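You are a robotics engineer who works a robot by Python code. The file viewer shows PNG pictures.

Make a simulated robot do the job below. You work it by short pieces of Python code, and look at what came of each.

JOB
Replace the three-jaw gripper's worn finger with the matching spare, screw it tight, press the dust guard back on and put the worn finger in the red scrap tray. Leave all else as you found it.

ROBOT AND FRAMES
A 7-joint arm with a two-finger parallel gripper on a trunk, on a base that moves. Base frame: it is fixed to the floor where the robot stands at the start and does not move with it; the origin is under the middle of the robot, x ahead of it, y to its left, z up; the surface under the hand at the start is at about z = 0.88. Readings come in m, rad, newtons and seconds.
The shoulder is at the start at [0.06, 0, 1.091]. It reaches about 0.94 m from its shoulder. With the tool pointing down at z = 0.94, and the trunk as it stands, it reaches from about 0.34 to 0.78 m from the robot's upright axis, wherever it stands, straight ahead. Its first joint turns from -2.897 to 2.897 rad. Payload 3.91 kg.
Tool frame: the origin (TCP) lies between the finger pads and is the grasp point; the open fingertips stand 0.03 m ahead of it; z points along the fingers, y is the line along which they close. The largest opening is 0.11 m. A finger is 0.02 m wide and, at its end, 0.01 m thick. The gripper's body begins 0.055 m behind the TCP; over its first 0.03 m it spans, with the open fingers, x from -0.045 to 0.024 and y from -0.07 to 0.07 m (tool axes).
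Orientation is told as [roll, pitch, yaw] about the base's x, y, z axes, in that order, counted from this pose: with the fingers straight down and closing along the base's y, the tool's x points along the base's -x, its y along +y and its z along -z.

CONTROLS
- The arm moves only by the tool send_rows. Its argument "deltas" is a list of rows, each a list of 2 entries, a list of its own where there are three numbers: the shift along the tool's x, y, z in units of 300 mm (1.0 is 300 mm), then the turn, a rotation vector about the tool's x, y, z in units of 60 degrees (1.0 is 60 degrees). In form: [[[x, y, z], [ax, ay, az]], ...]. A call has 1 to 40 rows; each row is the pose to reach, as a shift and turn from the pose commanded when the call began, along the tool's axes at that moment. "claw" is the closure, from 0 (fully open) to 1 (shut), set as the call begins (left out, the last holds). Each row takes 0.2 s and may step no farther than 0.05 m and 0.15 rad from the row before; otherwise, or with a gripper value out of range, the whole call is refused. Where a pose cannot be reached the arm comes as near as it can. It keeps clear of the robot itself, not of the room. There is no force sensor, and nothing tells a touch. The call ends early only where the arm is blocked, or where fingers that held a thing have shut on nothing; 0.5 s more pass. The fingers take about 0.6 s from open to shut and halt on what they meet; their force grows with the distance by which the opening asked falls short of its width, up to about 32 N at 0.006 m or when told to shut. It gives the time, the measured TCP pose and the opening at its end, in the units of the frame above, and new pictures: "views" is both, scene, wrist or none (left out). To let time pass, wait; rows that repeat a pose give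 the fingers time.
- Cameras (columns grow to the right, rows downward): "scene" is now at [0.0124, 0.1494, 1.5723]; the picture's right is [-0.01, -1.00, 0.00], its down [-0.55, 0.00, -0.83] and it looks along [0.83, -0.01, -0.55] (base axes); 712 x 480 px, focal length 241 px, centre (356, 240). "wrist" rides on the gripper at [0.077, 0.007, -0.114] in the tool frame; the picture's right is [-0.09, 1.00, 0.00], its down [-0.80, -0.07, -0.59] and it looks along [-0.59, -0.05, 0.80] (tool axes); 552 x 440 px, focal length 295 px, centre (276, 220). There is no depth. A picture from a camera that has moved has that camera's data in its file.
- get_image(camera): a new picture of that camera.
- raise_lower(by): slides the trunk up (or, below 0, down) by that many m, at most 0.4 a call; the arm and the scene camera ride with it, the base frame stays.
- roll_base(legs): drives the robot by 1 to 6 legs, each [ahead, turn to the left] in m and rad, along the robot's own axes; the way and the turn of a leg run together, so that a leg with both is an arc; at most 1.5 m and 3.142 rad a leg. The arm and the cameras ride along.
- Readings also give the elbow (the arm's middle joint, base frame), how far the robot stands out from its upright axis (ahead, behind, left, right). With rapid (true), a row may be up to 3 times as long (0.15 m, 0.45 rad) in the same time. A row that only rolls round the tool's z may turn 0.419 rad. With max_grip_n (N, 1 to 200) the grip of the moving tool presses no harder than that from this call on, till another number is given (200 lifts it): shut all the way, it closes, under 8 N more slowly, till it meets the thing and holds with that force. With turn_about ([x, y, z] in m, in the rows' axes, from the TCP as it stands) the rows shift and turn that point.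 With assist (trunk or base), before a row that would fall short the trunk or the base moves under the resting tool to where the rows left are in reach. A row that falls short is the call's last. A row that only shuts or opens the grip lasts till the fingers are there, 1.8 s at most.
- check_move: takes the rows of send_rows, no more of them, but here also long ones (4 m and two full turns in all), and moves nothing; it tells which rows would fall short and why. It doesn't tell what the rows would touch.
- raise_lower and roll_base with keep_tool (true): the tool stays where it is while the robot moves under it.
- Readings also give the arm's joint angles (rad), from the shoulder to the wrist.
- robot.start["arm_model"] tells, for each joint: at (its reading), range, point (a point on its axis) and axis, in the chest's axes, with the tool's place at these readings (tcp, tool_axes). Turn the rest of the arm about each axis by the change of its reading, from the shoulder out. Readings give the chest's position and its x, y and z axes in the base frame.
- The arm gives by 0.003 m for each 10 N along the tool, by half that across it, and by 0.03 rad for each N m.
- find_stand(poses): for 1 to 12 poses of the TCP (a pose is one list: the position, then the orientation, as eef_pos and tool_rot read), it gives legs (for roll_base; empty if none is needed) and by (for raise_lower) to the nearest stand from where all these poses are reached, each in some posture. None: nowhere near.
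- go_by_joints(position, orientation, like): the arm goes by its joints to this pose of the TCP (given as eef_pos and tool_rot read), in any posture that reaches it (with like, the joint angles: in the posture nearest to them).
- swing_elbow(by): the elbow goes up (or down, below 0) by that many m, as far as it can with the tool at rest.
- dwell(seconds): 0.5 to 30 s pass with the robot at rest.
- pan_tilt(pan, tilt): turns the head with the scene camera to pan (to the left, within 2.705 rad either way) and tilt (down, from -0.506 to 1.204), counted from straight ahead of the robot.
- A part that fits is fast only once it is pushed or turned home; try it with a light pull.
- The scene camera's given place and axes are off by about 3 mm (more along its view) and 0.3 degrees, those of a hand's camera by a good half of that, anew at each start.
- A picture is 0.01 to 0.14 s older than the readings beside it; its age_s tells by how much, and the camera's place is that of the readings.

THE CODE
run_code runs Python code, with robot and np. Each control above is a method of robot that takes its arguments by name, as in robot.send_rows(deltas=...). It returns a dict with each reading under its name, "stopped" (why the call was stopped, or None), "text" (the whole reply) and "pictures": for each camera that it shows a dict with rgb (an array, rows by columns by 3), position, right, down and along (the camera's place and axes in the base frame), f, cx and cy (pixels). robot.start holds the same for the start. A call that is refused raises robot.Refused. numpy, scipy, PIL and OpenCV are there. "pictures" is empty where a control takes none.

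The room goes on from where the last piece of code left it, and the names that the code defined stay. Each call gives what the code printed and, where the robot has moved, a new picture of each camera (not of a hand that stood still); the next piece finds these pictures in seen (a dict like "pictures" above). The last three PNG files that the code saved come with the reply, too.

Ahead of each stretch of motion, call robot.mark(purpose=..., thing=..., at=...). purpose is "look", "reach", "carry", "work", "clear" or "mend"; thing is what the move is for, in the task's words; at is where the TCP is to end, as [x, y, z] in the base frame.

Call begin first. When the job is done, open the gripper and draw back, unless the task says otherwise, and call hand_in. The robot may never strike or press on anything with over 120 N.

Request:
begin()

```text
The code runs in /workdir/runs/start0.
time: 0.0
eef_pos: [0.4808, 0.0029, 1.1276]
tool_rot: [0.0, -0.002, 0.001]
gripper_width: 0.1099
joint angles: [-0.251, 0.154, -0.274, 1.904, 0.047, 1.089, -0.04]
elbow: [0.152, 0.0146, 1.4619]
trunk travel left (down, up): [-0.536, 0.074]
robot x, y, heading: [-0.0007, -0.0013, -0.001]
stands out: [0.526, 0.25, 0.258, 0.258]
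chest position: [0.0002, -0.0002, 1.0911]
chest axes: [[1.0, 0.0, 0.0], [0.0, 1.0, -0.0001], [0.0, 0.0001, 1.0]]
head pan, tilt: [-0.009, 0.585]
at 0 s; pictures: scene, wrist
```

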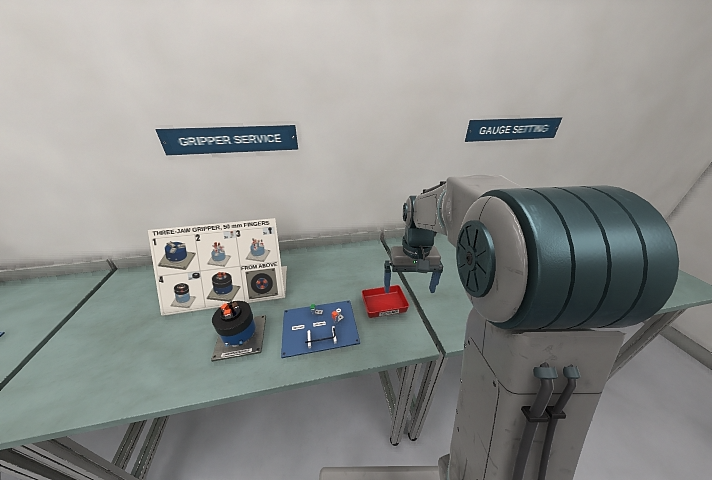

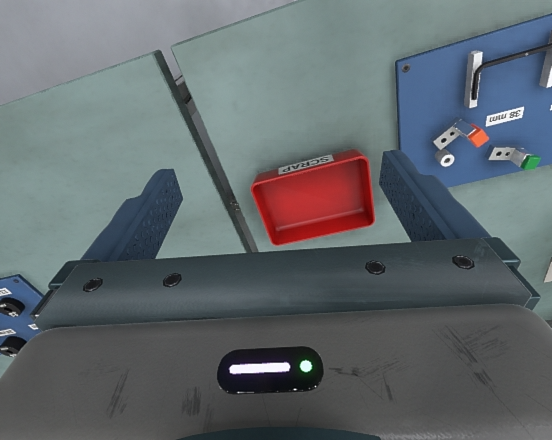

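```python
from PIL import Image
import cv2, json
s=robot.start
print(s.keys())
print(s['text'])
print(s['arm_model'])
for k,p in s['pictures'].items():
    print(k,{a:(b if a!='rgb' else b.shape) for a,b in p.items()})
def crop(p,box,scale,name):
    rgb=p['rgb'] if isinstance(p,dict) else p
    im=Image.fromarray(np.asarray(rgb).astype(np.uint8)).crop(box)
    im=im.resize((int(im.width*scale),int(im.height*scale)),Image.BICUBIC); im.save(name)
crop(s['pictures']['scene'],(140,205,300,325),7,'a.png')
crop(s['pictures']['scene'],(195,270,425,380),5,'b.png')
crop(s['pictures']['wrist'],(385,10,552,200),5,'c.png')
```

```text
dict_keys(['stopped', 'text', 'time', 'eef_pos', 'tool_rot', 'gripper_width', 'joint angles', 'elbow', 'trunk travel left (down, up)', 'robot x, y, heading', 'stands out', 'chest position', 'chest axes', 'head pan, tilt', 'pictures', 'arm_model'])
time: 0.0
eef_pos: [0.4808, 0.0029, 1.1276]
tool_rot: [0.0, -0.002, 0.001]
gripper_width: 0.1099
joint angles: [-0.251, 0.154, -0.274, 1.904, 0.047, 1.089, -0.04]
elbow: [0.152, 0.0146, 1.4619]
trunk travel left (down, up): [-0.536, 0.074]
robot x, y, heading: [-0.0007, -0.0013, -0.001]
stands out: [0.526, 0.25, 0.258, 0.258]
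chest position: [0.0002, -0.0002, 1.0911]
chest axes: [[1.0, 0.0, 0.0], [0.0, 1.0, -0.0001], [0.0, 0.0001, 1.0]]
head pan, tilt: [-0.009, 0.585]
{'at': [-0.2515, 0.15376, -0.27384, 1.90485, 0.04677, 1.08909, -0.04102], 'range': [[-2.86234, 2.86234], [-1.46608, 2.05949], [-2.56563, 2.56563], [0.03491, 2.56563], [-2.86234, 2.86234], [-2.00713, 2.00713], [-3.00197, 3.00197]], 'point': [[0.06, -0.0001, -0.1599], [0.06, -0.0001, 0.0001], [0.0769, 0.0042, 0.1127], [0.1537, 0.0134, 0.37], [0.2704, 0.0104, 0.3516], [0.4811, 0.0018, 0.2413], [0.4811, 0.0018, 0.1713]], 'axis': [[0.0, 0.0001, -1.0], [-0.2488, 0.9686, 0.0001], [0.1483, 0.038, 0.9882], [0.0193, 0.999, -0.0413], [0.8854, -0.0362, -0.4633], [0.0409, 0.9992, 0.0001], [0.0, 0.0001, -1.0]], 'slides': [False, False, False, False, False, False, False], 'tcp': [0.4811, 0.0018, 0.0363], 'tool_axes': [[-1.0, 0.0, 0.0], [0.0, 1.0, 0.0001], [0.0, 0.0001, -1.0]]}
scene {'position': array([0.0124, 0.1494, 1.5723]), 'right': array([-8.7e-03, -1.0e+00,  1.0e-04]), 'down': array([-0.5518,  0.0047, -0.8339]), 'along': array([ 0.8339, -0.0073, -0.5519]), 'f': 240.9, 'cx': 356.0, 'cy': 240.0, 'age_s': 0.03, 'rgb': (480, 712, 3)}
wrist {'position': array([0.4054, 0.0084, 1.2418]), 'right': array([0.0888, 0.996 , 0.0011]), 'down': array([ 0.8006, -0.072 ,  0.5948]), 'along': array([ 0.5925, -0.0519, -0.8039]), 'f': 295.4, 'cx': 276.0, 'cy': 220.0, 'age_s': 0.018, 'rgb': (440, 552, 3)}
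at 0 s; pictures: a.png, b.png, c.png
```

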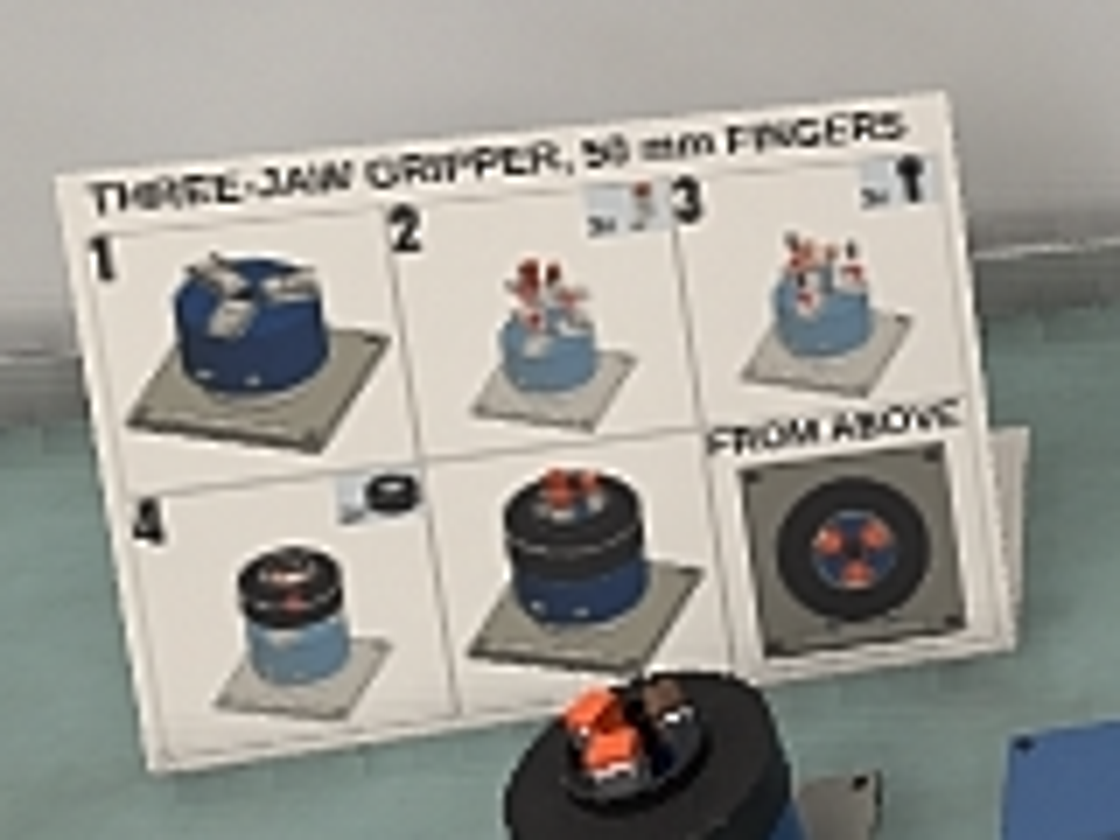

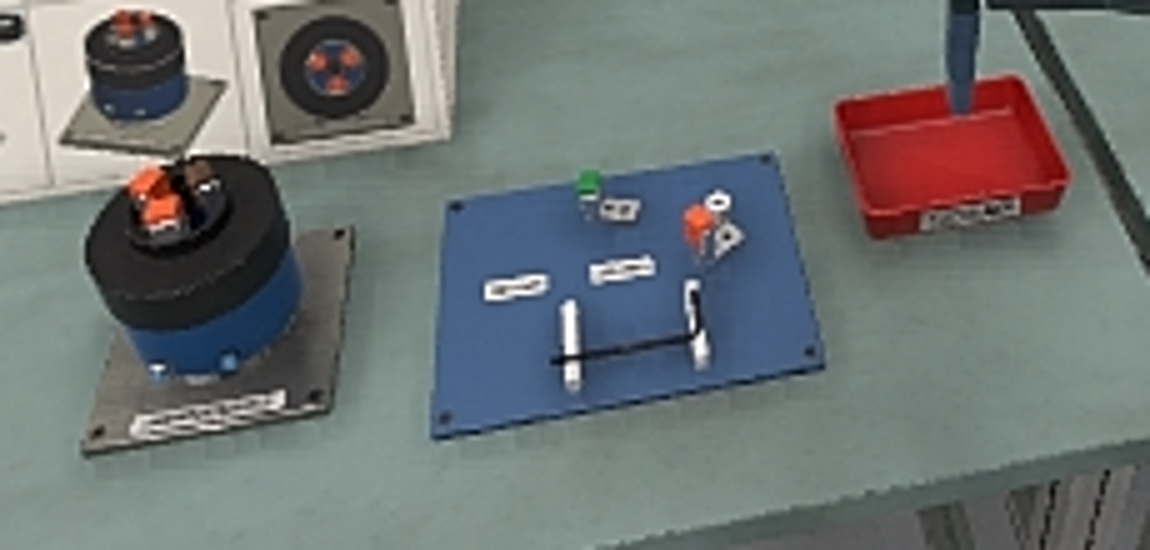

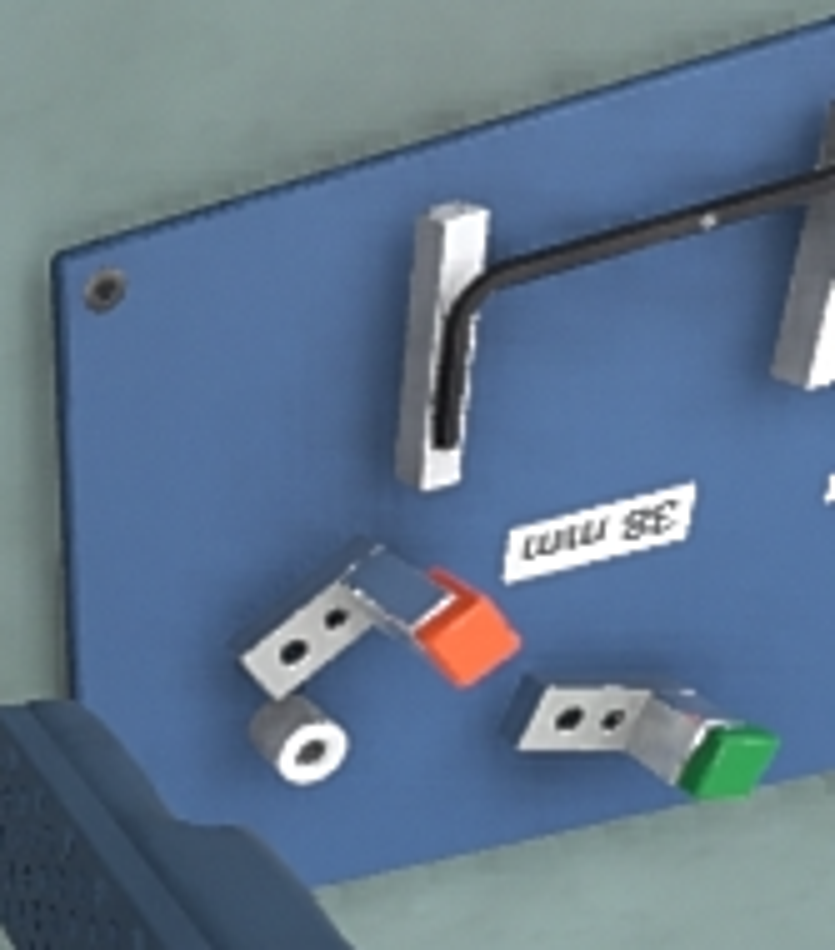

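```python
from scipy.spatial.transform import Rotation as Rot
np.set_printoptions(precision=4,suppress=True,linewidth=150)
def ray(p,u,v):
    d=np.array(p['along'])+np.array(p['right'])*(u-p['cx'])/p['f']+np.array(p['down'])*(v-p['cy'])/p['f']
    return np.array(p['position']),d/np.linalg.norm(d)
def onz(p,u,v,z):
    o,d=ray(p,u,v); return o+d*(z-o[2])/d[2]
def proj(p,X):
    X=np.asarray(X,float)-np.array(p['position'])
    z=X@np.array(p['along'])
    return np.stack([p['cx']+p['f']*(X@np.array(p['right']))/z,p['cy']+p['f']*(X@np.array(p['down']))/z],-1)
def tri(obs):
    A=np.zeros((3,3));b=np.zeros(3)
    for p,u,v in obs:
        o,d=ray(p,u,v);M=np.eye(3)-np.outer(d,d);A+=M;b+=M@o
    X=np.linalg.solve(A,b)
    return X,[ (proj(p,X)-[u,v]).round(2) for p,u,v in obs]
S0=s['pictures']['scene'];W0=s['pictures']['wrist']
def b_(x,y): return (195+x/5,270+y/5)
def c_(x,y): return (385+x/5,10+y/5)
print('plate screw',tri([(S0,*b_(811,352)),(W0,*c_(105,289))]))
print('bush',tri([(S0,*b_(718,202)),(W0,*c_(311,751))]))
print('orange',tri([(S0,*b_(697,215)),(W0,*c_(475,640))]))
print('green',tri([(S0,*b_(588,180)),(W0,*c_(738,763))]))
print('tray corner',tri([(S0,*b_(1068,180)),(W0,251,185)]))
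for n,xy in dict(gpl1=(83,450),gpl2=(330,405),gpl3=(354,228),bp1=(432,435),bp2=(825,367),bp3=(775,152),bp4=(447,200),edge1=(600,545),edge2=(1149,438)).items():
    print(n,onz(S0,*b_(*xy),0.885))
print('card',onz(S0,161,315,.88),onz(S0,285,297,.88))
print('table edge',onz(S0,0,444,.88),onz(S0,440,353,.88))
print('back',onz(S0,110,270,.88),onz(S0,380,240,.88))
```

```text
plate screw (array([0.4745, 0.1427, 0.8861]), [array([-0.38, -0.4 ]), array([-1.18, -0.99])])
bush (array([0.5813, 0.2059, 0.902 ]), [array([-0.17, -0.37]), array([-0.64, -0.96])])
orange (array([0.5418, 0.216 , 0.9347]), [array([-0.06, -0.13]), array([-0.27, -0.36])])
green (array([0.5829, 0.2947, 0.923 ]), [array([-0.08, -0.25]), array([-0.42, -0.68])])
tray corner (array([ 0.5919, -0.0409,  0.9085]), [array([-0.19, -0.07]), array([-0.49, -0.19])])
gpl1 [0.4133 0.5718 0.885 ]
gpl2 [0.4405 0.4351 0.885 ]
gpl3 [0.5733 0.4608 0.885 ]
bp1 [0.4208 0.3682 0.885 ]
bp2 [0.4633 0.1329 0.885 ]
bp3 [0.6408 0.1664 0.885 ]
bp4 [0.5975 0.4015 0.885 ]
edge1 [0.3563 0.2596 0.885 ]
edge2 [ 0.4152 -0.0589  0.885 ]
card [0.5832 0.8349 0.88  ] [0.6647 0.416  0.88  ]
table edge [0.2212 0.9607 0.88  ] [ 0.4323 -0.1103  0.88  ]
back [0.8295 1.2202 0.88  ] [1.0574 0.0153 0.88  ]
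at 0 s; pictures: none, as the robot has not moved
```

```python
AM=s['arm_model']
AT=np.array(AM['at']);PT=np.array(AM['point']);AX=np.array(AM['axis']);AX/=np.linalg.norm(AX,axis=1)[:,None]
RNG=np.array(AM['range'])
def fk(q,allp=False):
    R=np.eye(3);t=np.zeros(3);ps=[];axs=[]
    for i in range(7):
        ps.append(R@PT[i]+t);axs.append(R@AX[i])
        Ri=Rot.from_rotvec(AX[i]*(q[i]-AT[i])).as_matrix()
        t=t+R@(PT[i]-Ri@PT[i]);R=R@Ri
    p=R@np.array(AM['tcp'])+t;Rt=R@np.array(AM['tool_axes']).T
    return (p,Rt,np.array(ps),np.array(axs)) if allp else (p,Rt)
R0=np.diag([-1.,1,-1])
def rpy2R(r): return Rot.from_euler('xyz',r).as_matrix()@R0
def R2rpy(R): return Rot.from_matrix(R@R0.T).as_euler('xyz')
print(robot.find_stand(poses=[[0.49,0.515,1.15,0,0,0.5],[0.52,0.5,0.99,0,0,-0.5],[0.62,0.04,0.96,0,0,0],[0.45,0.68,0.95,0,0,0.5]])['text'])
robot.mark(purpose='look',thing='floor beside the bench',at=list(s['eef_pos']))
r=robot.pan_tilt(pan=1.0,tilt=0.95)
print(r['text'])
```

```text
legs: [[0.0, 0.785], [0.2121, 0.0], [0.0, -0.785]]
by: 0.0
time: 1.7
eef_pos: [0.4808, 0.0029, 1.1276]
tool_rot: [0.0, -0.002, 0.001]
gripper_width: 0.1099
joint angles: [-0.251, 0.154, -0.274, 1.904, 0.047, 1.089, -0.04]
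elbow: [0.152, 0.0146, 1.4619]
trunk travel left (down, up): [-0.536, 0.074]
robot x, y, heading: [-0.0007, -0.0013, -0.001]
stands out: [0.526, 0.25, 0.278, 0.258]
chest position: [0.0002, -0.0002, 1.0911]
chest axes: [[1.0, 0.0, 0.0], [0.0, 1.0, -0.0001], [0.0, 0.0001, 1.0]]
head pan, tilt: [0.998, 0.951]
at 2 s; pictures: scene, wrist
```

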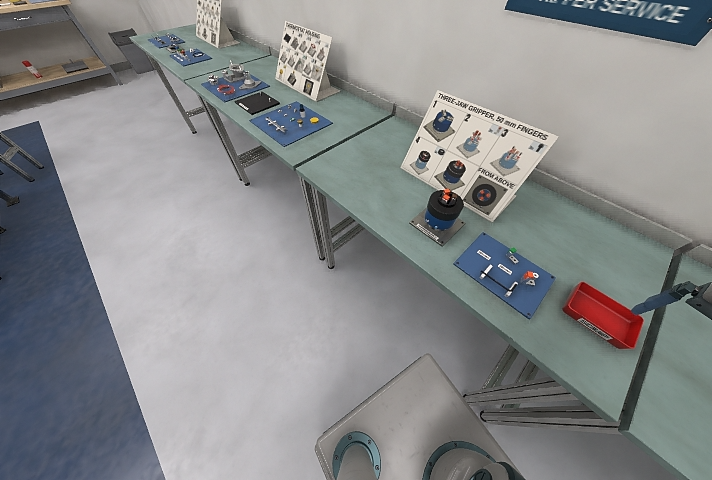

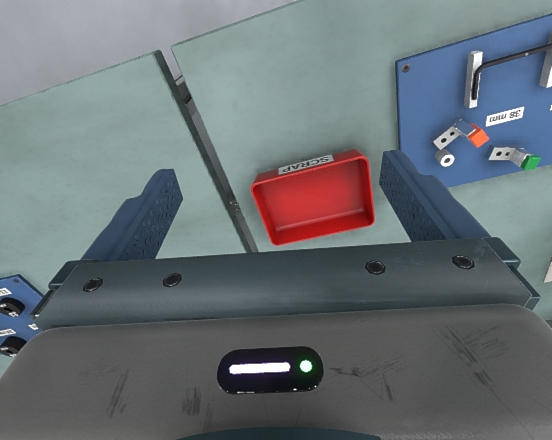

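```python
robot.mark(purpose='reach',thing='three-jaw gripper',at=[0.39,0.38,1.128])
r=robot.roll_base(legs=[[0,1.83],[0.2,0],[0,-1.43]])
print(r['text'])
r=robot.pan_tilt(pan=-0.25,tilt=0.85)
print(r['text'])
last=r
```

```text
time: 11.0
eef_pos: [0.3966, 0.3753, 1.1262]
tool_rot: [0.001, 0.001, 0.387]
gripper_width: 0.1099
joint angles: [-0.25, 0.154, -0.274, 1.906, 0.047, 1.087, -0.044]
elbow: [0.0882, 0.2612, 1.4616]
trunk travel left (down, up): [-0.536, 0.074]
robot x, y, heading: [-0.049, 0.1926, 0.386]
stands out: [0.526, 0.25, 0.278, 0.258]
chest position: [-0.0495, 0.1938, 1.0901]
chest axes: [[0.9261, 0.3772, -0.0001], [-0.3772, 0.9261, 0.0], [0.0, 0.0001, 1.0]]
head pan, tilt: [1.0, 0.951]
time: 12.9
eef_pos: [0.3966, 0.3753, 1.1262]
tool_rot: [0.001, 0.001, 0.387]
gripper_width: 0.1099
joint angles: [-0.25, 0.154, -0.274, 1.906, 0.047, 1.087, -0.042]
elbow: [0.0882, 0.2612, 1.4616]
trunk travel left (down, up): [-0.536, 0.074]
robot x, y, heading: [-0.049, 0.1926, 0.386]
stands out: [0.526, 0.25, 0.258, 0.258]
chest position: [-0.0495, 0.1938, 1.0901]
chest axes: [[0.9261, 0.3772, 0.0], [-0.3772, 0.9261, -0.0001], [0.0, 0.0001, 1.0]]
head pan, tilt: [-0.251, 0.848]
at 13 s; pictures: scene, wrist
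```

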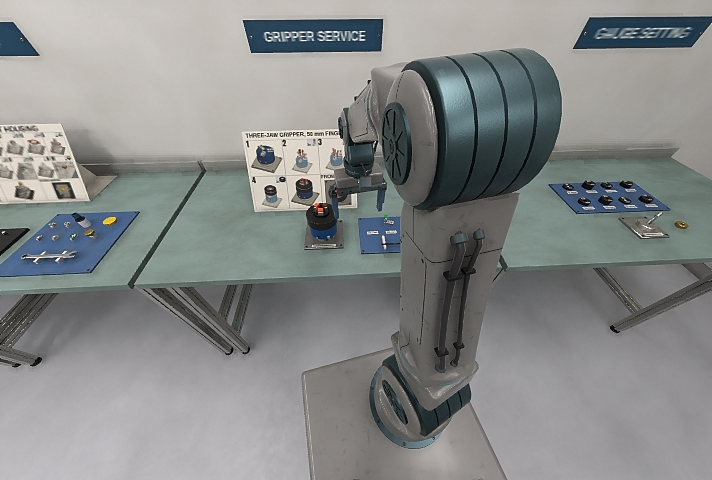

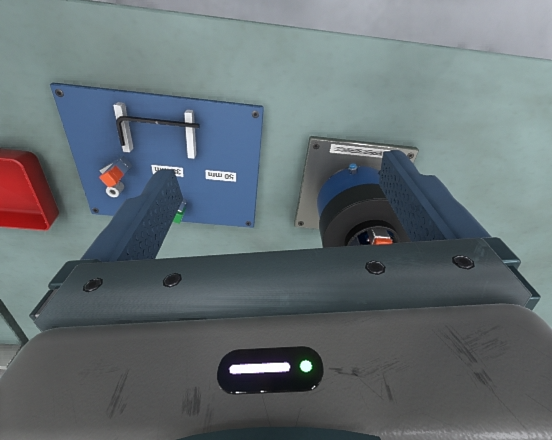

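```python
import pickle,os
PICS={}
def keep(name,p,r=None):
    q=dict(p); 
    if r is not None:
        q['eef']=np.array(r['eef_pos']);q['rot']=np.array(r['tool_rot']);q['w']=r['gripper_width'];q['q']=np.array(r['joint angles']);q['chest']=np.array(r['chest position'])
    PICS[name]=q; return q
def snap(name,cam='wrist',n=4):
    rs=[robot.get_image(camera=cam) for _ in range(n)]
    p=dict(rs[-1]['pictures'][cam]); p['rgb']=np.mean([np.asarray(x['pictures'][cam]['rgb'],float) for x in rs],0).round().astype(np.uint8)
    return keep(name,p,rs[-1] if 'eef_pos' in rs[-1] else last)
keep('W0',W0,s);keep('S0',S0,s)
g=robot.get_image(camera='wrist');print(g['text'],g.keys())
W1=snap('W1');S1=snap('S1','scene')
print({a:b for a,b in W1.items() if a!='rgb'})
crop(W1,(40,70,280,240),5,'a.png')
crop(W1,(285,125,435,255),7,'b.png')
crop(S1,(235,120,405,260),7,'c.png')
```

```text
taken dict_keys(['stopped', 'text', 'taken', 'pictures'])
{'position': array([0.3236, 0.3523, 1.2415]), 'right': array([-0.2956,  0.9553, -0.0004]), 'down': array([0.7694, 0.2383, 0.5927]), 'along': array([ 0.5663,  0.175 , -0.8054]), 'f': 295.4, 'cx': 276.0, 'cy': 220.0, 'age_s': 0.025, 'eef': array([0.3966, 0.3753, 1.1262]), 'rot': array([0.001, 0.001, 0.387]), 'w': 0.1099, 'q': array([-0.25 ,  0.154, -0.274,  1.906,  0.047,  1.087, -0.042]), 'chest': array([-0.0495,  0.1938,  1.0901])}
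at 13 s; pictures: a.png, b.png, c.png
```

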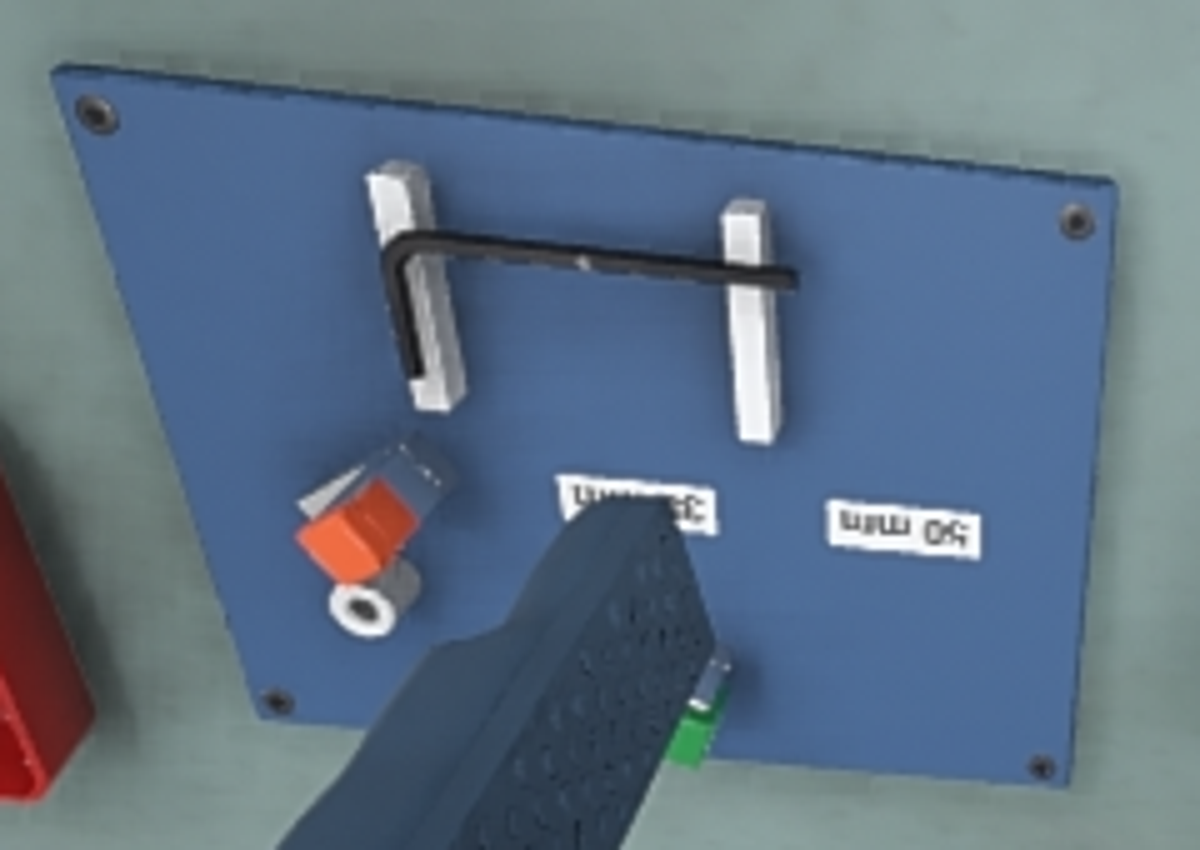

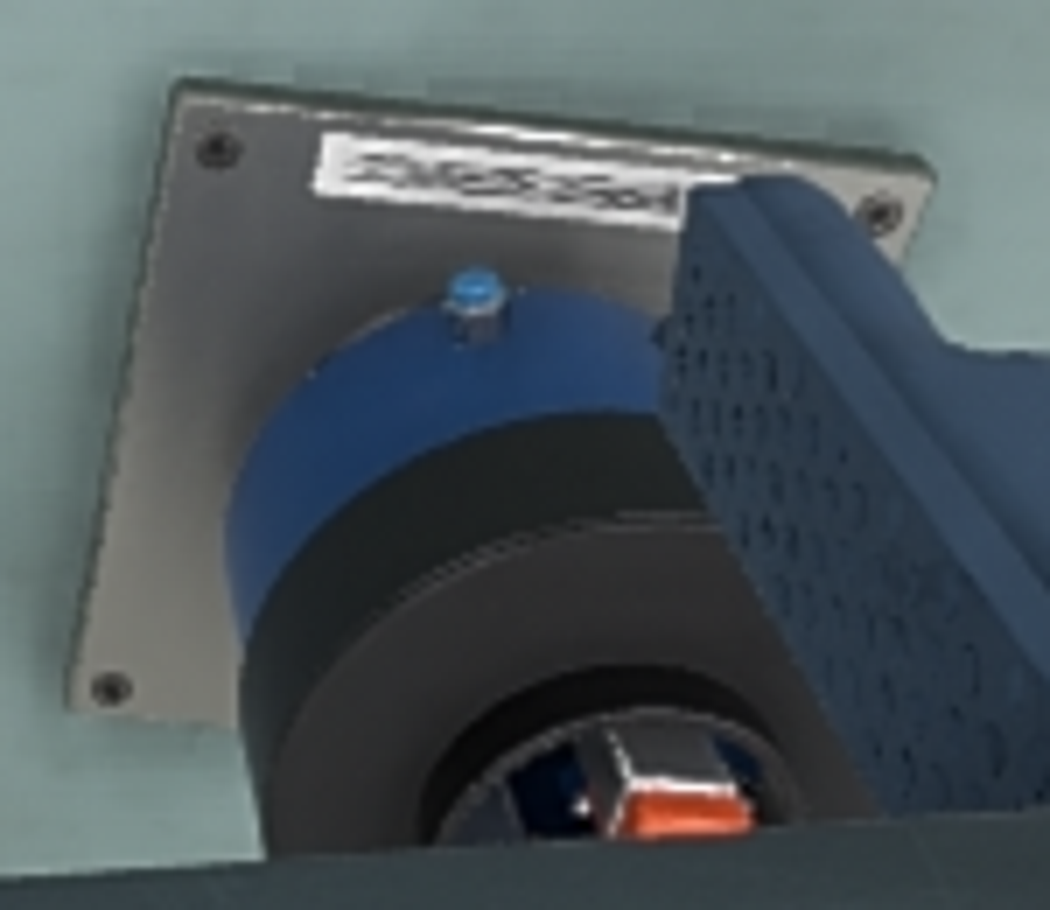

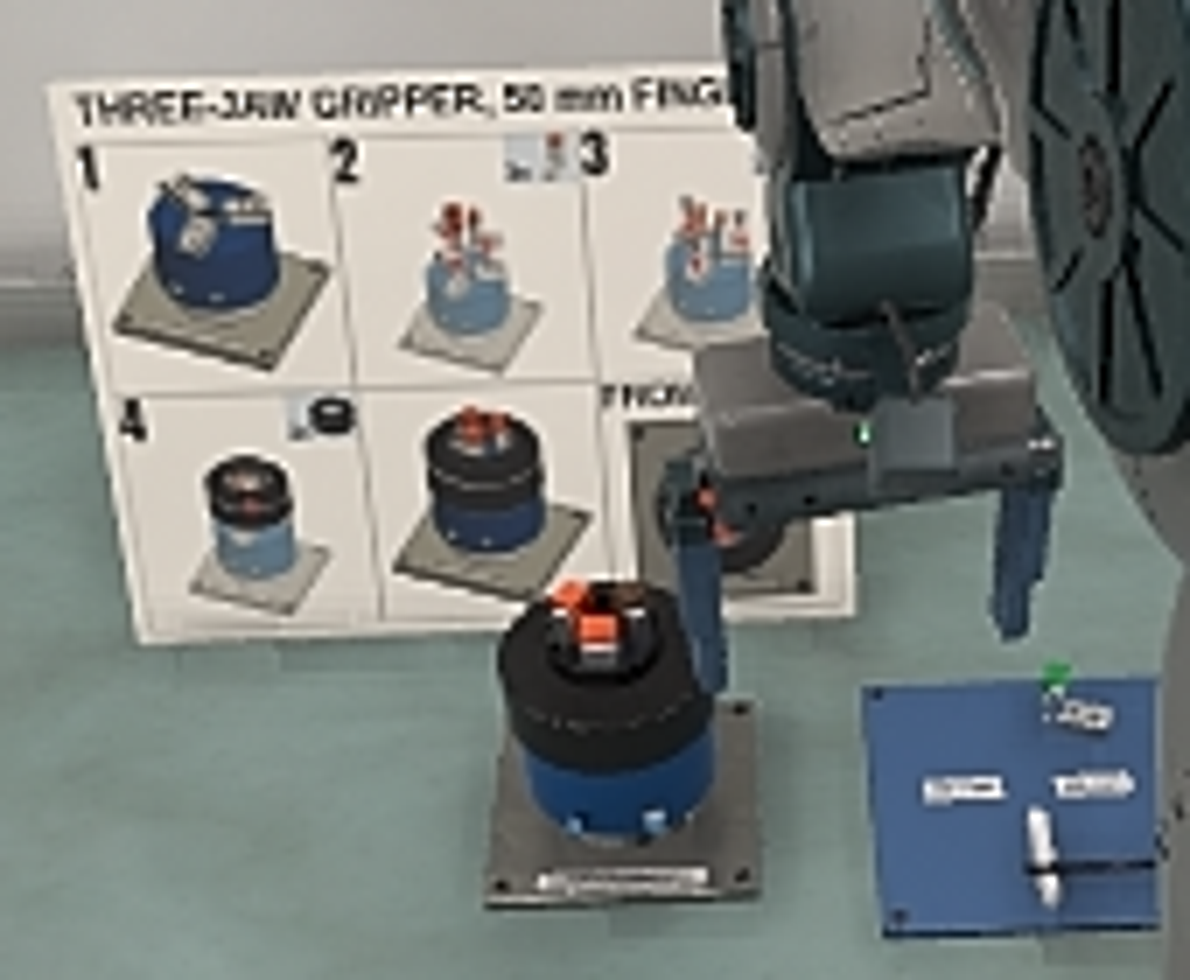

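```python
from scipy.spatial.transform import Slerp
class C: pass
C.p=np.array(last['eef_pos']);C.R=rpy2R([0,0,0.387])
def Rz(a): return Rot.from_rotvec([0,0,a]).as_matrix()
def Rv(v): return Rot.from_rotvec(v).as_matrix()
def down(yaw): return Rz(yaw)@R0
def rows_of(poses):
    return [[list(map(float,C.R.T@(p-C.p)/0.3)),list(map(float,Rot.from_matrix(C.R.T@R).as_rotvec()/np.radians(60)))] for p,R in poses]
def path(wps,v=0.035,w=0.12,blend=0.03,ease=True,start=None):
    """poses through the waypoints, corners rounded, gentle start and stop"""
    p0,Rs=start if start is not None else (C.p,C.R)
    P=[np.array(p0,float)]+[np.array(p,float) for p,_ in wps];Rr=[Rs]
    for _,R in wps: Rr.append(Rr[-1] if R is None else R)
    T=[0]
    for i in range(len(wps)):
        T.append(T[-1]+max(np.linalg.norm(P[i+1]-P[i])/v,Rot.from_matrix(Rr[i].T@Rr[i+1]).magnitude()/w,1e-3))
    T=np.array(T);P=np.array(P);sl=Slerp(T,Rot.from_matrix(Rr))
    lin=lambda t:np.array([np.interp(t,T,P[:,k]) for k in range(3)])
    def at(t):
        for i in range(1,len(T)-1):
            b=min(blend/v,(T[i]-T[i-1])/2,(T[i+1]-T[i])/2)
            if b>0 and abs(t-T[i])<b:
                u=(t-T[i]+b)/(2*b)
                p=(1-u)**2*lin(T[i]-b)+2*u*(1-u)*P[i]+u*u*lin(T[i]+b)
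                ra=Rot.from_matrix(Rr[i].T@sl(T[i]-b).as_matrix()).as_rotvec();rb=Rot.from_matrix(Rr[i].T@sl(min(T[i]+b,T[-1])).as_matrix()).as_rotvec()
                return p,Rr[i]@Rv((1-u)**2*ra+u*u*rb)
        return lin(t),sl(min(t,T[-1])).as_matrix()
    n=max(1,int(np.ceil(T[-1]+(1 if ease and T[-1]>1 else 0)-1e-6)))
    st=np.ones(n)
    if ease and n>=3: st[0]=st[-1]=0.5
    ts=np.cumsum(st)/st.sum()*T[-1]
    return [at(t) for t in ts]
LOG=[]
def send(poses,quiet=False,**kw):
    global last
    r=robot.send_rows(deltas=rows_of(poses),**kw);last=r
    if r['stopped'] is None and 'short' not in r['text']:
        C.p,C.R=np.array(poses[-1][0]),np.array(poses[-1][1])
    else:
        print('!!',r['text'])
        C.p=np.array(r['eef_pos']);C.R=rpy2R(r['tool_rot'])
    LOG.append((C.p.copy(),C.R.copy(),{k:v for k,v in r.items() if k not in('pictures','text')}))
    if not quiet:
        print('t',r['time'],'pos',r['eef_pos'],'err mm',((np.array(r['eef_pos'])-C.p)*1000).round(1),'rot',r['tool_rot'],'rerr',Rot.from_matrix(rpy2R(r['tool_rot'])@C.R.T).as_rotvec().round(3),'w',r['gripper_width'],'q',r['joint angles'],'chest z',r['chest position'][2])
    return r
def go(wps,v=0.035,w=0.12,blend=0.03,**kw): return send(path(wps,v,w,blend),**kw)
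def chk(poses): print(robot.check_move(deltas=rows_of(poses))['text'])
def claw(wd): return float(np.clip(1-wd/0.11,0,1))
robot.mark(purpose='reach',thing='dust guard',at=[0.493,0.515,1.10])
r=go([([0.493,0.515,1.10],down(0.387))]);print(r['text'])
W2=snap('W2');crop(W2,(150,40,410,260),4.5,'a.png')
```

```text
t 14.5 pos [0.4917, 0.5151, 1.1005] err mm [-1.3  0.1  0.5] rot [0.001, 0.002, 0.387] rerr [ 0.     0.002 -0.   ] w 0.1099 q [-0.298, 0.557, -0.202, 1.389, 0.113, 1.21, 0.086] chest z 1.0901
time: 14.5
eef_pos: [0.4917, 0.5151, 1.1005]
tool_rot: [0.001, 0.002, 0.387]
gripper_width: 0.1099
joint angles: [-0.298, 0.557, -0.202, 1.389, 0.113, 1.21, 0.086]
elbow: [0.1906, 0.3571, 1.3918]
joints allow a turn about the tool's z of: [3.491, -3.84]
trunk travel left (down, up): [-0.536, 0.074]
robot x, y, heading: [-0.049, 0.1926, 0.386]
stands out: [0.668, 0.25, 0.258, 0.258]
chest position: [-0.0496, 0.1938, 1.0901]
chest axes: [[0.9261, 0.3773, 0.0], [-0.3773, 0.9261, -0.0001], [-0.0001, 0.0001, 1.0]]
head pan, tilt: [-0.251, 0.848]
at 14 s; pictures: scene, wrist, a.png
```

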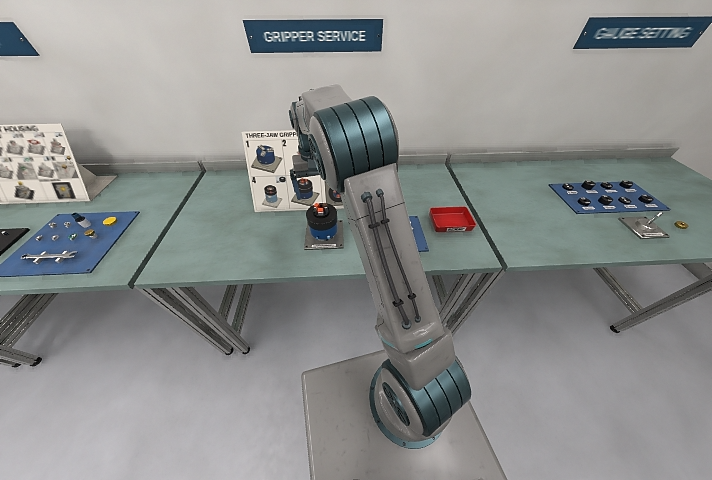

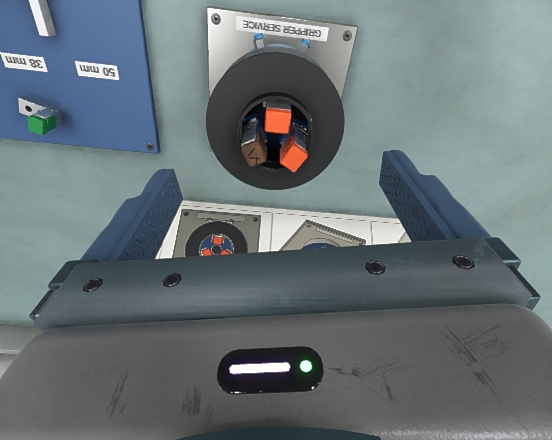

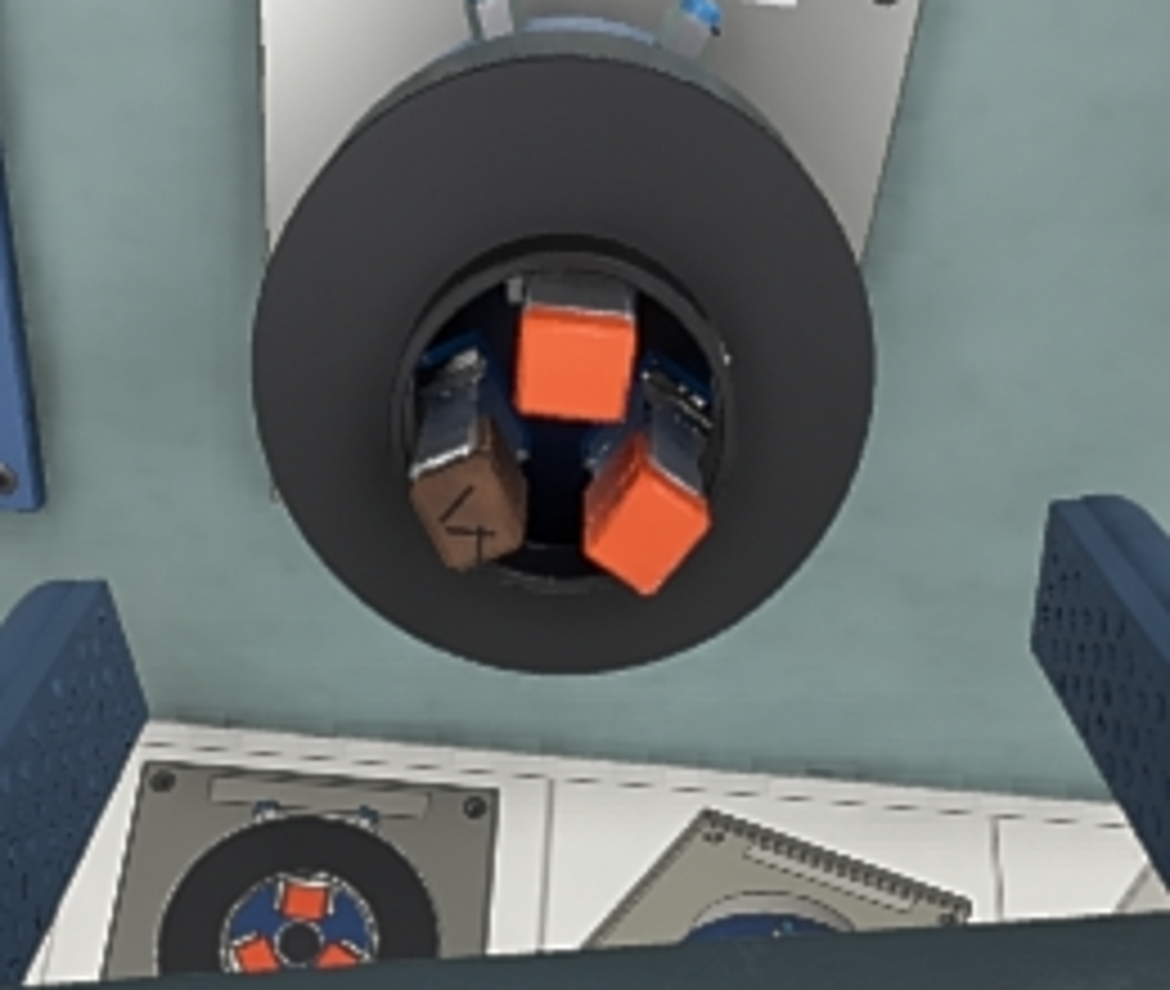

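```python
from scipy.optimize import least_squares
from scipy.ndimage import map_coordinates, gaussian_filter
from PIL import ImageDraw
def zoom(p,box,scale,name,curves=(),pts=(),gamma=1.0,grid=10):
    rgb=np.asarray(p['rgb']).astype(float)
    rgb=(255*(rgb/255)**gamma).astype(np.uint8)
    box=[int(b) for b in box]
    im=Image.fromarray(rgb).crop(box);im=im.resize((int(im.width*scale),int(im.height*scale)),Image.BICUBIC)
    d=ImageDraw.Draw(im)
    if grid:
        for u in range(-(-box[0]//grid)*grid,box[2],grid):
            x=(u-box[0])*scale;d.line([(x,0),(x,8)],fill=(255,255,0));d.text((x+2,8),str(u),fill=(255,255,0))
        for v in range(-(-box[1]//grid)*grid,box[3],grid):
            y=(v-box[1])*scale;d.line([(0,y),(8,y)],fill=(255,255,0));d.text((10,y-4),str(v),fill=(255,255,0))
    cols=[(0,255,0),(255,0,255),(0,255,255),(255,255,0),(255,0,0)]
    for i,c in enumerate(curves):
        uv=(proj(p,c)-box[:2])*scale
        d.line([tuple(x) for x in uv],fill=cols[0] if len(curves)>5 else cols[i%5],width=1)
    for X in pts:
        x,y=(proj(p,X)-box[:2])*scale;d.line([(x-6,y),(x+6,y)],fill=(255,0,0));d.line([(x,y-6),(x,y+6)],fill=(255,0,0))
    if name: im.save(name)
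    return im
def circ(c,r,n=60):
    a=np.linspace(0,2*np.pi,n+1);return np.array(c)+r*np.stack([np.cos(a),np.sin(a),0*a],1)
f1=lambda L:[(W1,285+x/7,125+y/7) for x,y in L];f2=lambda L:[(W2,150+x/4.5,40+y/4.5) for x,y in L]
data={'gt':f1([(650,518),(500,552),(400,615),(300,730),(272,800)])+f2([(252,365),(875,370),(565,675),(570,55)]),
'gb':f1([(600,410),(450,438),(320,530),(250,650)])+f2([(570,30)]),
'cb':f1([(640,663),(500,705),(420,810),(760,715)])+f2([(560,234)]),
'ct':f1([(650,705),(520,750),(440,835),(800,780)])+f2([(560,250),(392,420),(732,410),(560,592)])}
def res(x):
    cx,cy,rg,rc,zt,zb,zc=x;o=[]
    for k,(rr,z) in dict(gt=(rg,zt),gb=(rg,zb),cb=(rc,zt),ct=(rc,zc)).items():
        for p,u,v in data[k]: o.append(1000*(np.linalg.norm(onz(p,u,v,z)[:2]-[cx,cy])-rr))
    return o
f=least_squares(res,[.493,.515,.055,.028,.99,.96,1.0]);print(f.x,np.round(f.fun,1))
print('near finger corner',tri([(W1,285+628/7,125+795/7),(W2,150+522/4.5,40+306/4.5)]))
print('plate screw',tri([(W1,285+218/7,125+150/7),(W2,216,19.5)]),tri([(W1,285+880/7,125+214/7),(W2,347,36)]))
print('blue screw',tri([(W1,40+1042/5,70+767/5),(W2,150,146.5)]))
print('blue screw0',tri([(W1,40+97/5,70+115/5),(PICS['W0'],*c_(105,289))]))
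print('tips',tri([(W2,150+572/4.5,40+375/4.5),(S1,235+598/7,120+624/7)]))
```

```text
[0.496  0.5157 0.0528 0.0283 0.9901 0.9561 1.0016] [ 1.5  1.  -0.6 -1.2 -0.6  0.7 -0.5  0.4 -0.   0.   0.6 -0.4 -0.5 -0.4  0.1 -0.4  0.  -0.2 -0.5  1.  -0.4  0.1  0.3 -0.1  0.3 -1.3  1. ]
near finger corner (array([0.4754, 0.5024, 1.0152]), [array([ 0.17, -0.09]), array([-0.2 ,  0.17])])
plate screw (array([0.4484, 0.4435, 0.8869]), [array([-0.18,  0.18]), array([ 0.25, -0.29])]) (array([0.4244, 0.5643, 0.8861]), [array([-0.49,  0.28]), array([ 0.62, -0.51])])
blue screw (array([0.5931, 0.3916, 0.8851]), [array([-0.16,  0.26]), array([ 0.26, -0.33])])
blue screw0 (array([0.4747, 0.1431, 0.8884]), [array([0.09, 0.42]), array([-0.08, -0.42])])
tips (array([0.4806, 0.5115, 1.022 ]), [array([-0.3 , -0.01]), array([-0.07,  0.  ])])
at 14 s; pictures: none, as the robot has not moved
```

```python
robot.mark(purpose='reach',thing='dust guard',at=[0.496,0.5157,1.023])
r=go([([0.4965,0.5157,1.04],down(0.387))],v=0.025,claw=claw(0.075))
W3=snap('W3');zoom(W3,(160,50,400,260),5,'a.png',curves=[circ([.496,.5157,.9901],.0528),circ([.496,.5157,.9901],.0283),circ([.496,.5157,1.0016],.0283)],gamma=0.6)
zoom(W3,(160,50,400,260),5,'b.png',gamma=0.6)
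```

```text
t 15.8 pos [0.4965, 0.5167, 1.0388] err mm [ 0.   1.  -1.2] rot [0.001, 0.002, 0.387] rerr [ 0.     0.002 -0.   ] w 0.0751 q [-0.29, 0.621, -0.19, 1.456, 0.126, 1.077, 0.075] chest z 1.0901
at 16 s; pictures: scene, wrist, a.png, b.png
```

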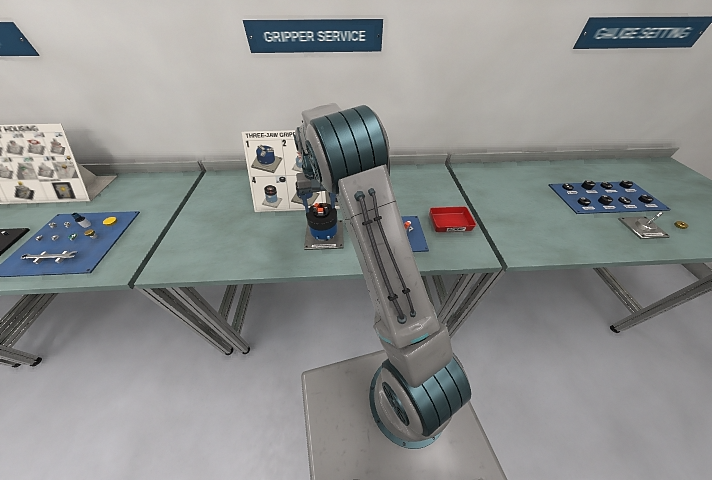

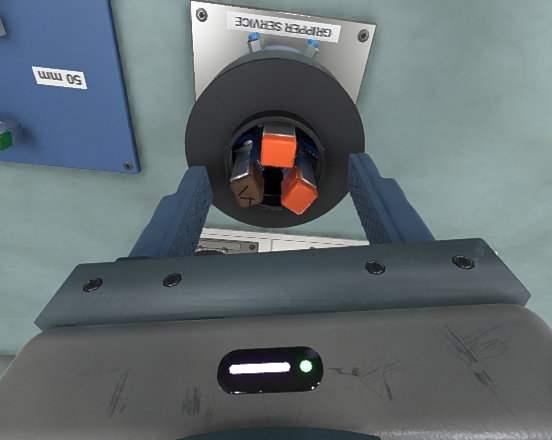

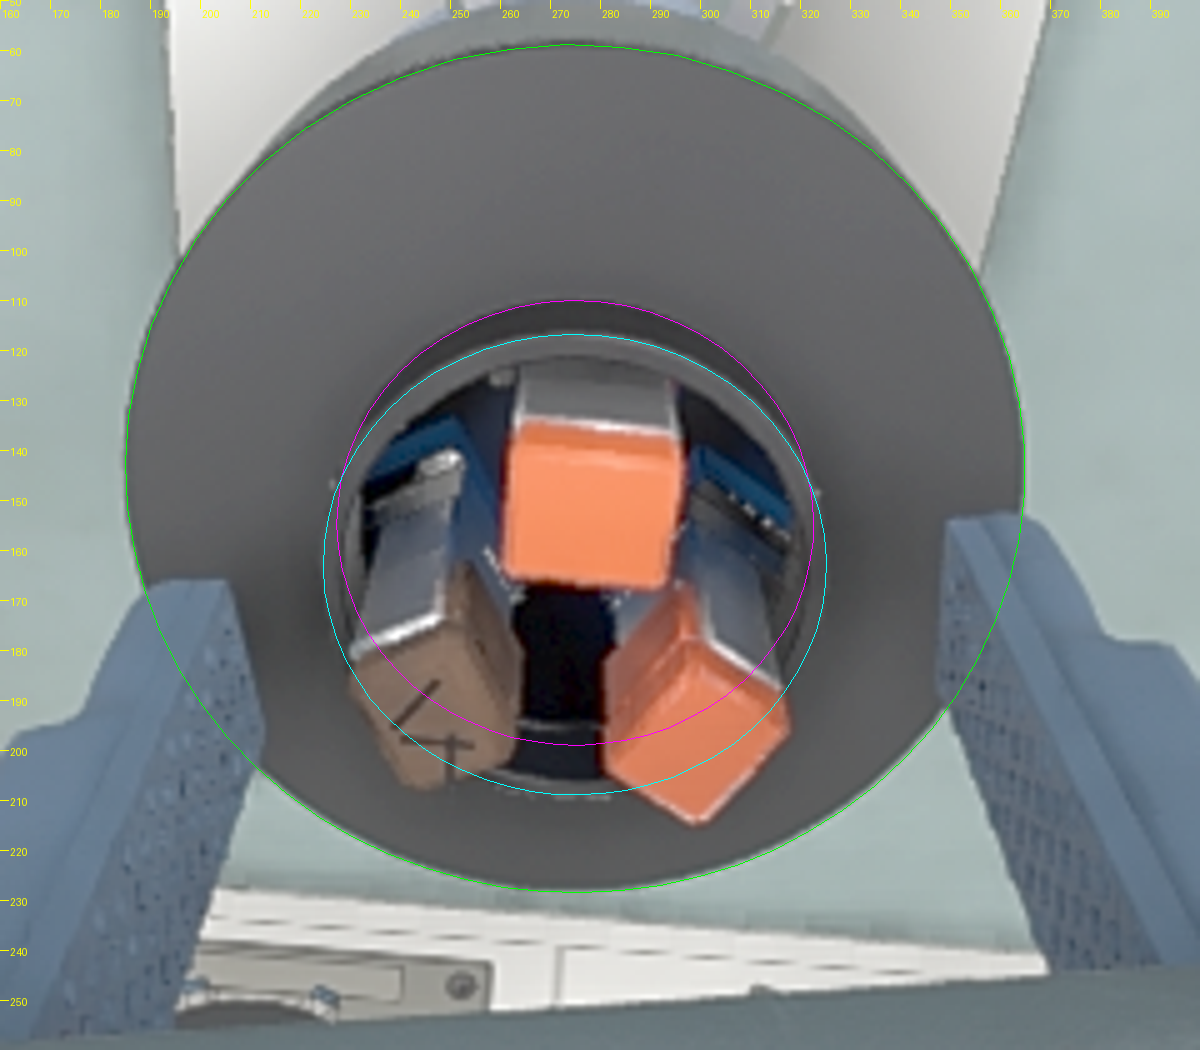

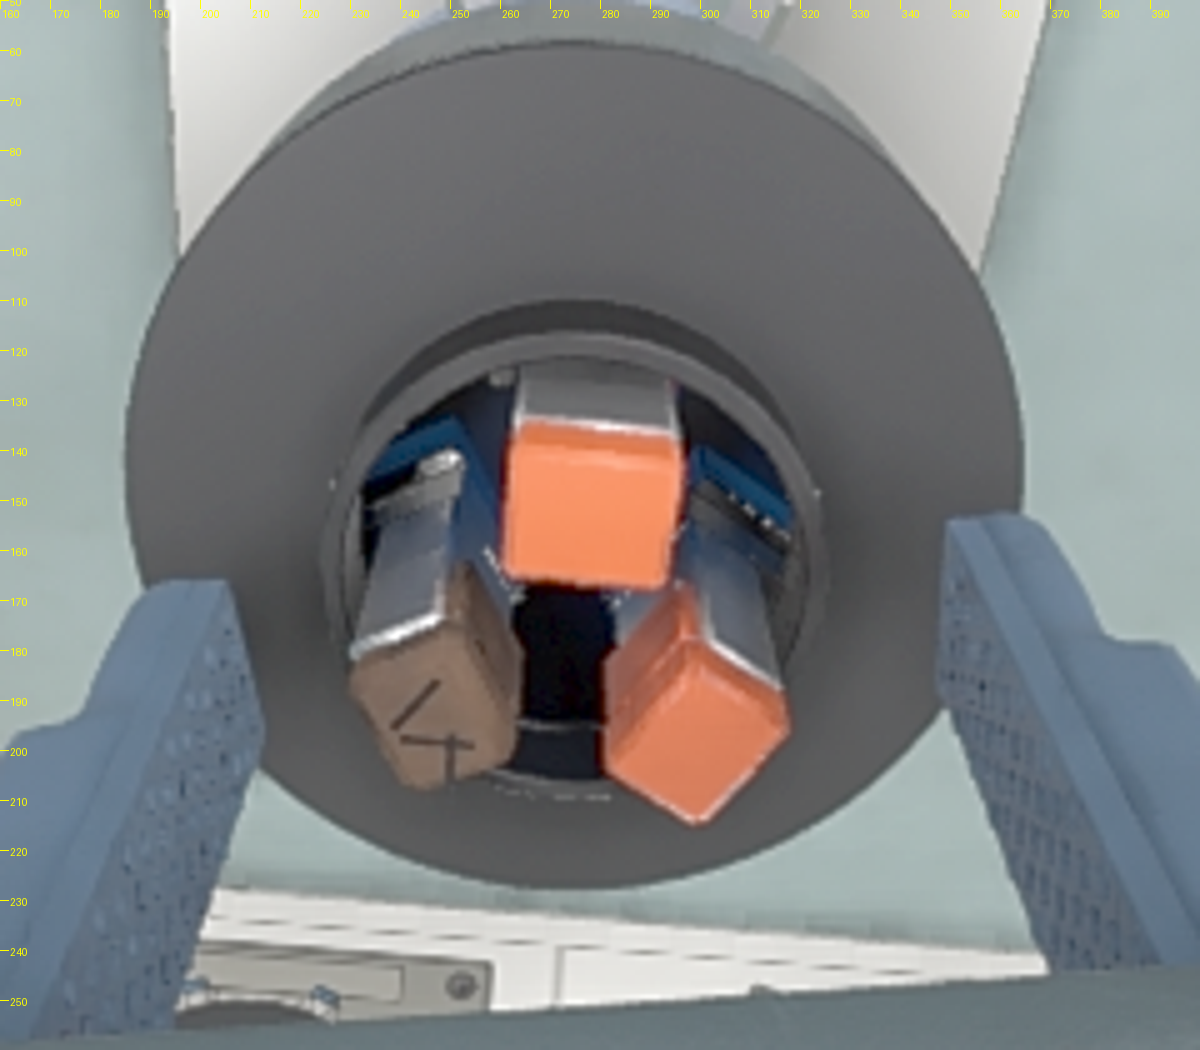

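```python
def camtool(p):
    R=rpy2R(p['rot']);return R.T@(p['position']-p['eef']),R.T@np.stack([p['right'],p['down'],p['along']],1)
for k in ['W0','W1','W2','W3']:
    t,Rc=camtool(PICS[k]);print(k,t,Rc.T.ravel())
tc0=np.mean([camtool(PICS[k])[0] for k in ['W0','W1','W2','W3']],0);Rc0=Rot.from_matrix([camtool(PICS[k])[1] for k in ['W0','W1','W2','W3']]).mean().as_matrix()
def toolcam(p,t=None,Rc=None):
    t=tc0 if t is None else t;Rc=Rc0 if Rc is None else Rc
    return dict(p,position=t,right=Rc[:,0],down=Rc[:,1],along=Rc[:,2])
def sh(dy): return toolcam(W3,tc0-[0,dy,0])
print('near',tri([(sh(-.03755),205,166.4),(sh(.03755),349,154),(sh(-.055),150+105/4.5,40+582/4.5),(sh(.055),150+1050/4.5,40+502/4.5)]))
print('far',tri([(sh(-.03755),212.6,194),(sh(.03755),347.6,187),(sh(-.055),150+149/4.5,40+712/4.5),(sh(.055),150+1031/4.5,40+645/4.5)]))
a=zoom(W3,(120,150,230,270),6,None,gamma=0.6);b=zoom(W3,(335,140,445,260),6,None,gamma=0.6)
def hcat(L,name):
    im=Image.new('RGB',(sum(i.width for i in L),max(i.height for i in L)));x=0
    for i in L: im.paste(i,(x,0));x+=i.width
    im.save(name)
hcat([a,b],'a.png')
```

```text
W0 [ 0.0752  0.0056 -0.1144] [-0.0898  0.9959 -0.0009 -0.8017 -0.0728 -0.5932 -0.5908 -0.0525  0.8051]
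W1 [ 0.0764  0.0064 -0.1152] [-0.0868  0.9962  0.0013 -0.8018 -0.0691 -0.5936 -0.5913 -0.0525  0.8048]
W2 [ 0.0753  0.0062 -0.1136] [-0.0871  0.9962  0.0018 -0.8004 -0.0689 -0.5956 -0.5931 -0.0533  0.8034]
W3 [ 0.0759  0.0069 -0.1145] [-0.0892  0.996   0.0022 -0.8006 -0.0702 -0.5951 -0.5925 -0.0548  0.8037]
near (array([0.0094, 0.0003, 0.0278]), [array([ 0.3 , -0.19]), array([-0.09,  0.53]), array([-0.35, -0.49]), array([0.04, 0.17])])
far (array([-0.009 ,  0.0005,  0.0279]), [array([0.48, 1.75]), array([-0.37, -1.42]), array([-0.28, -0.18]), array([ 0.24, -0.19])])
at 16 s; pictures: a.png
```

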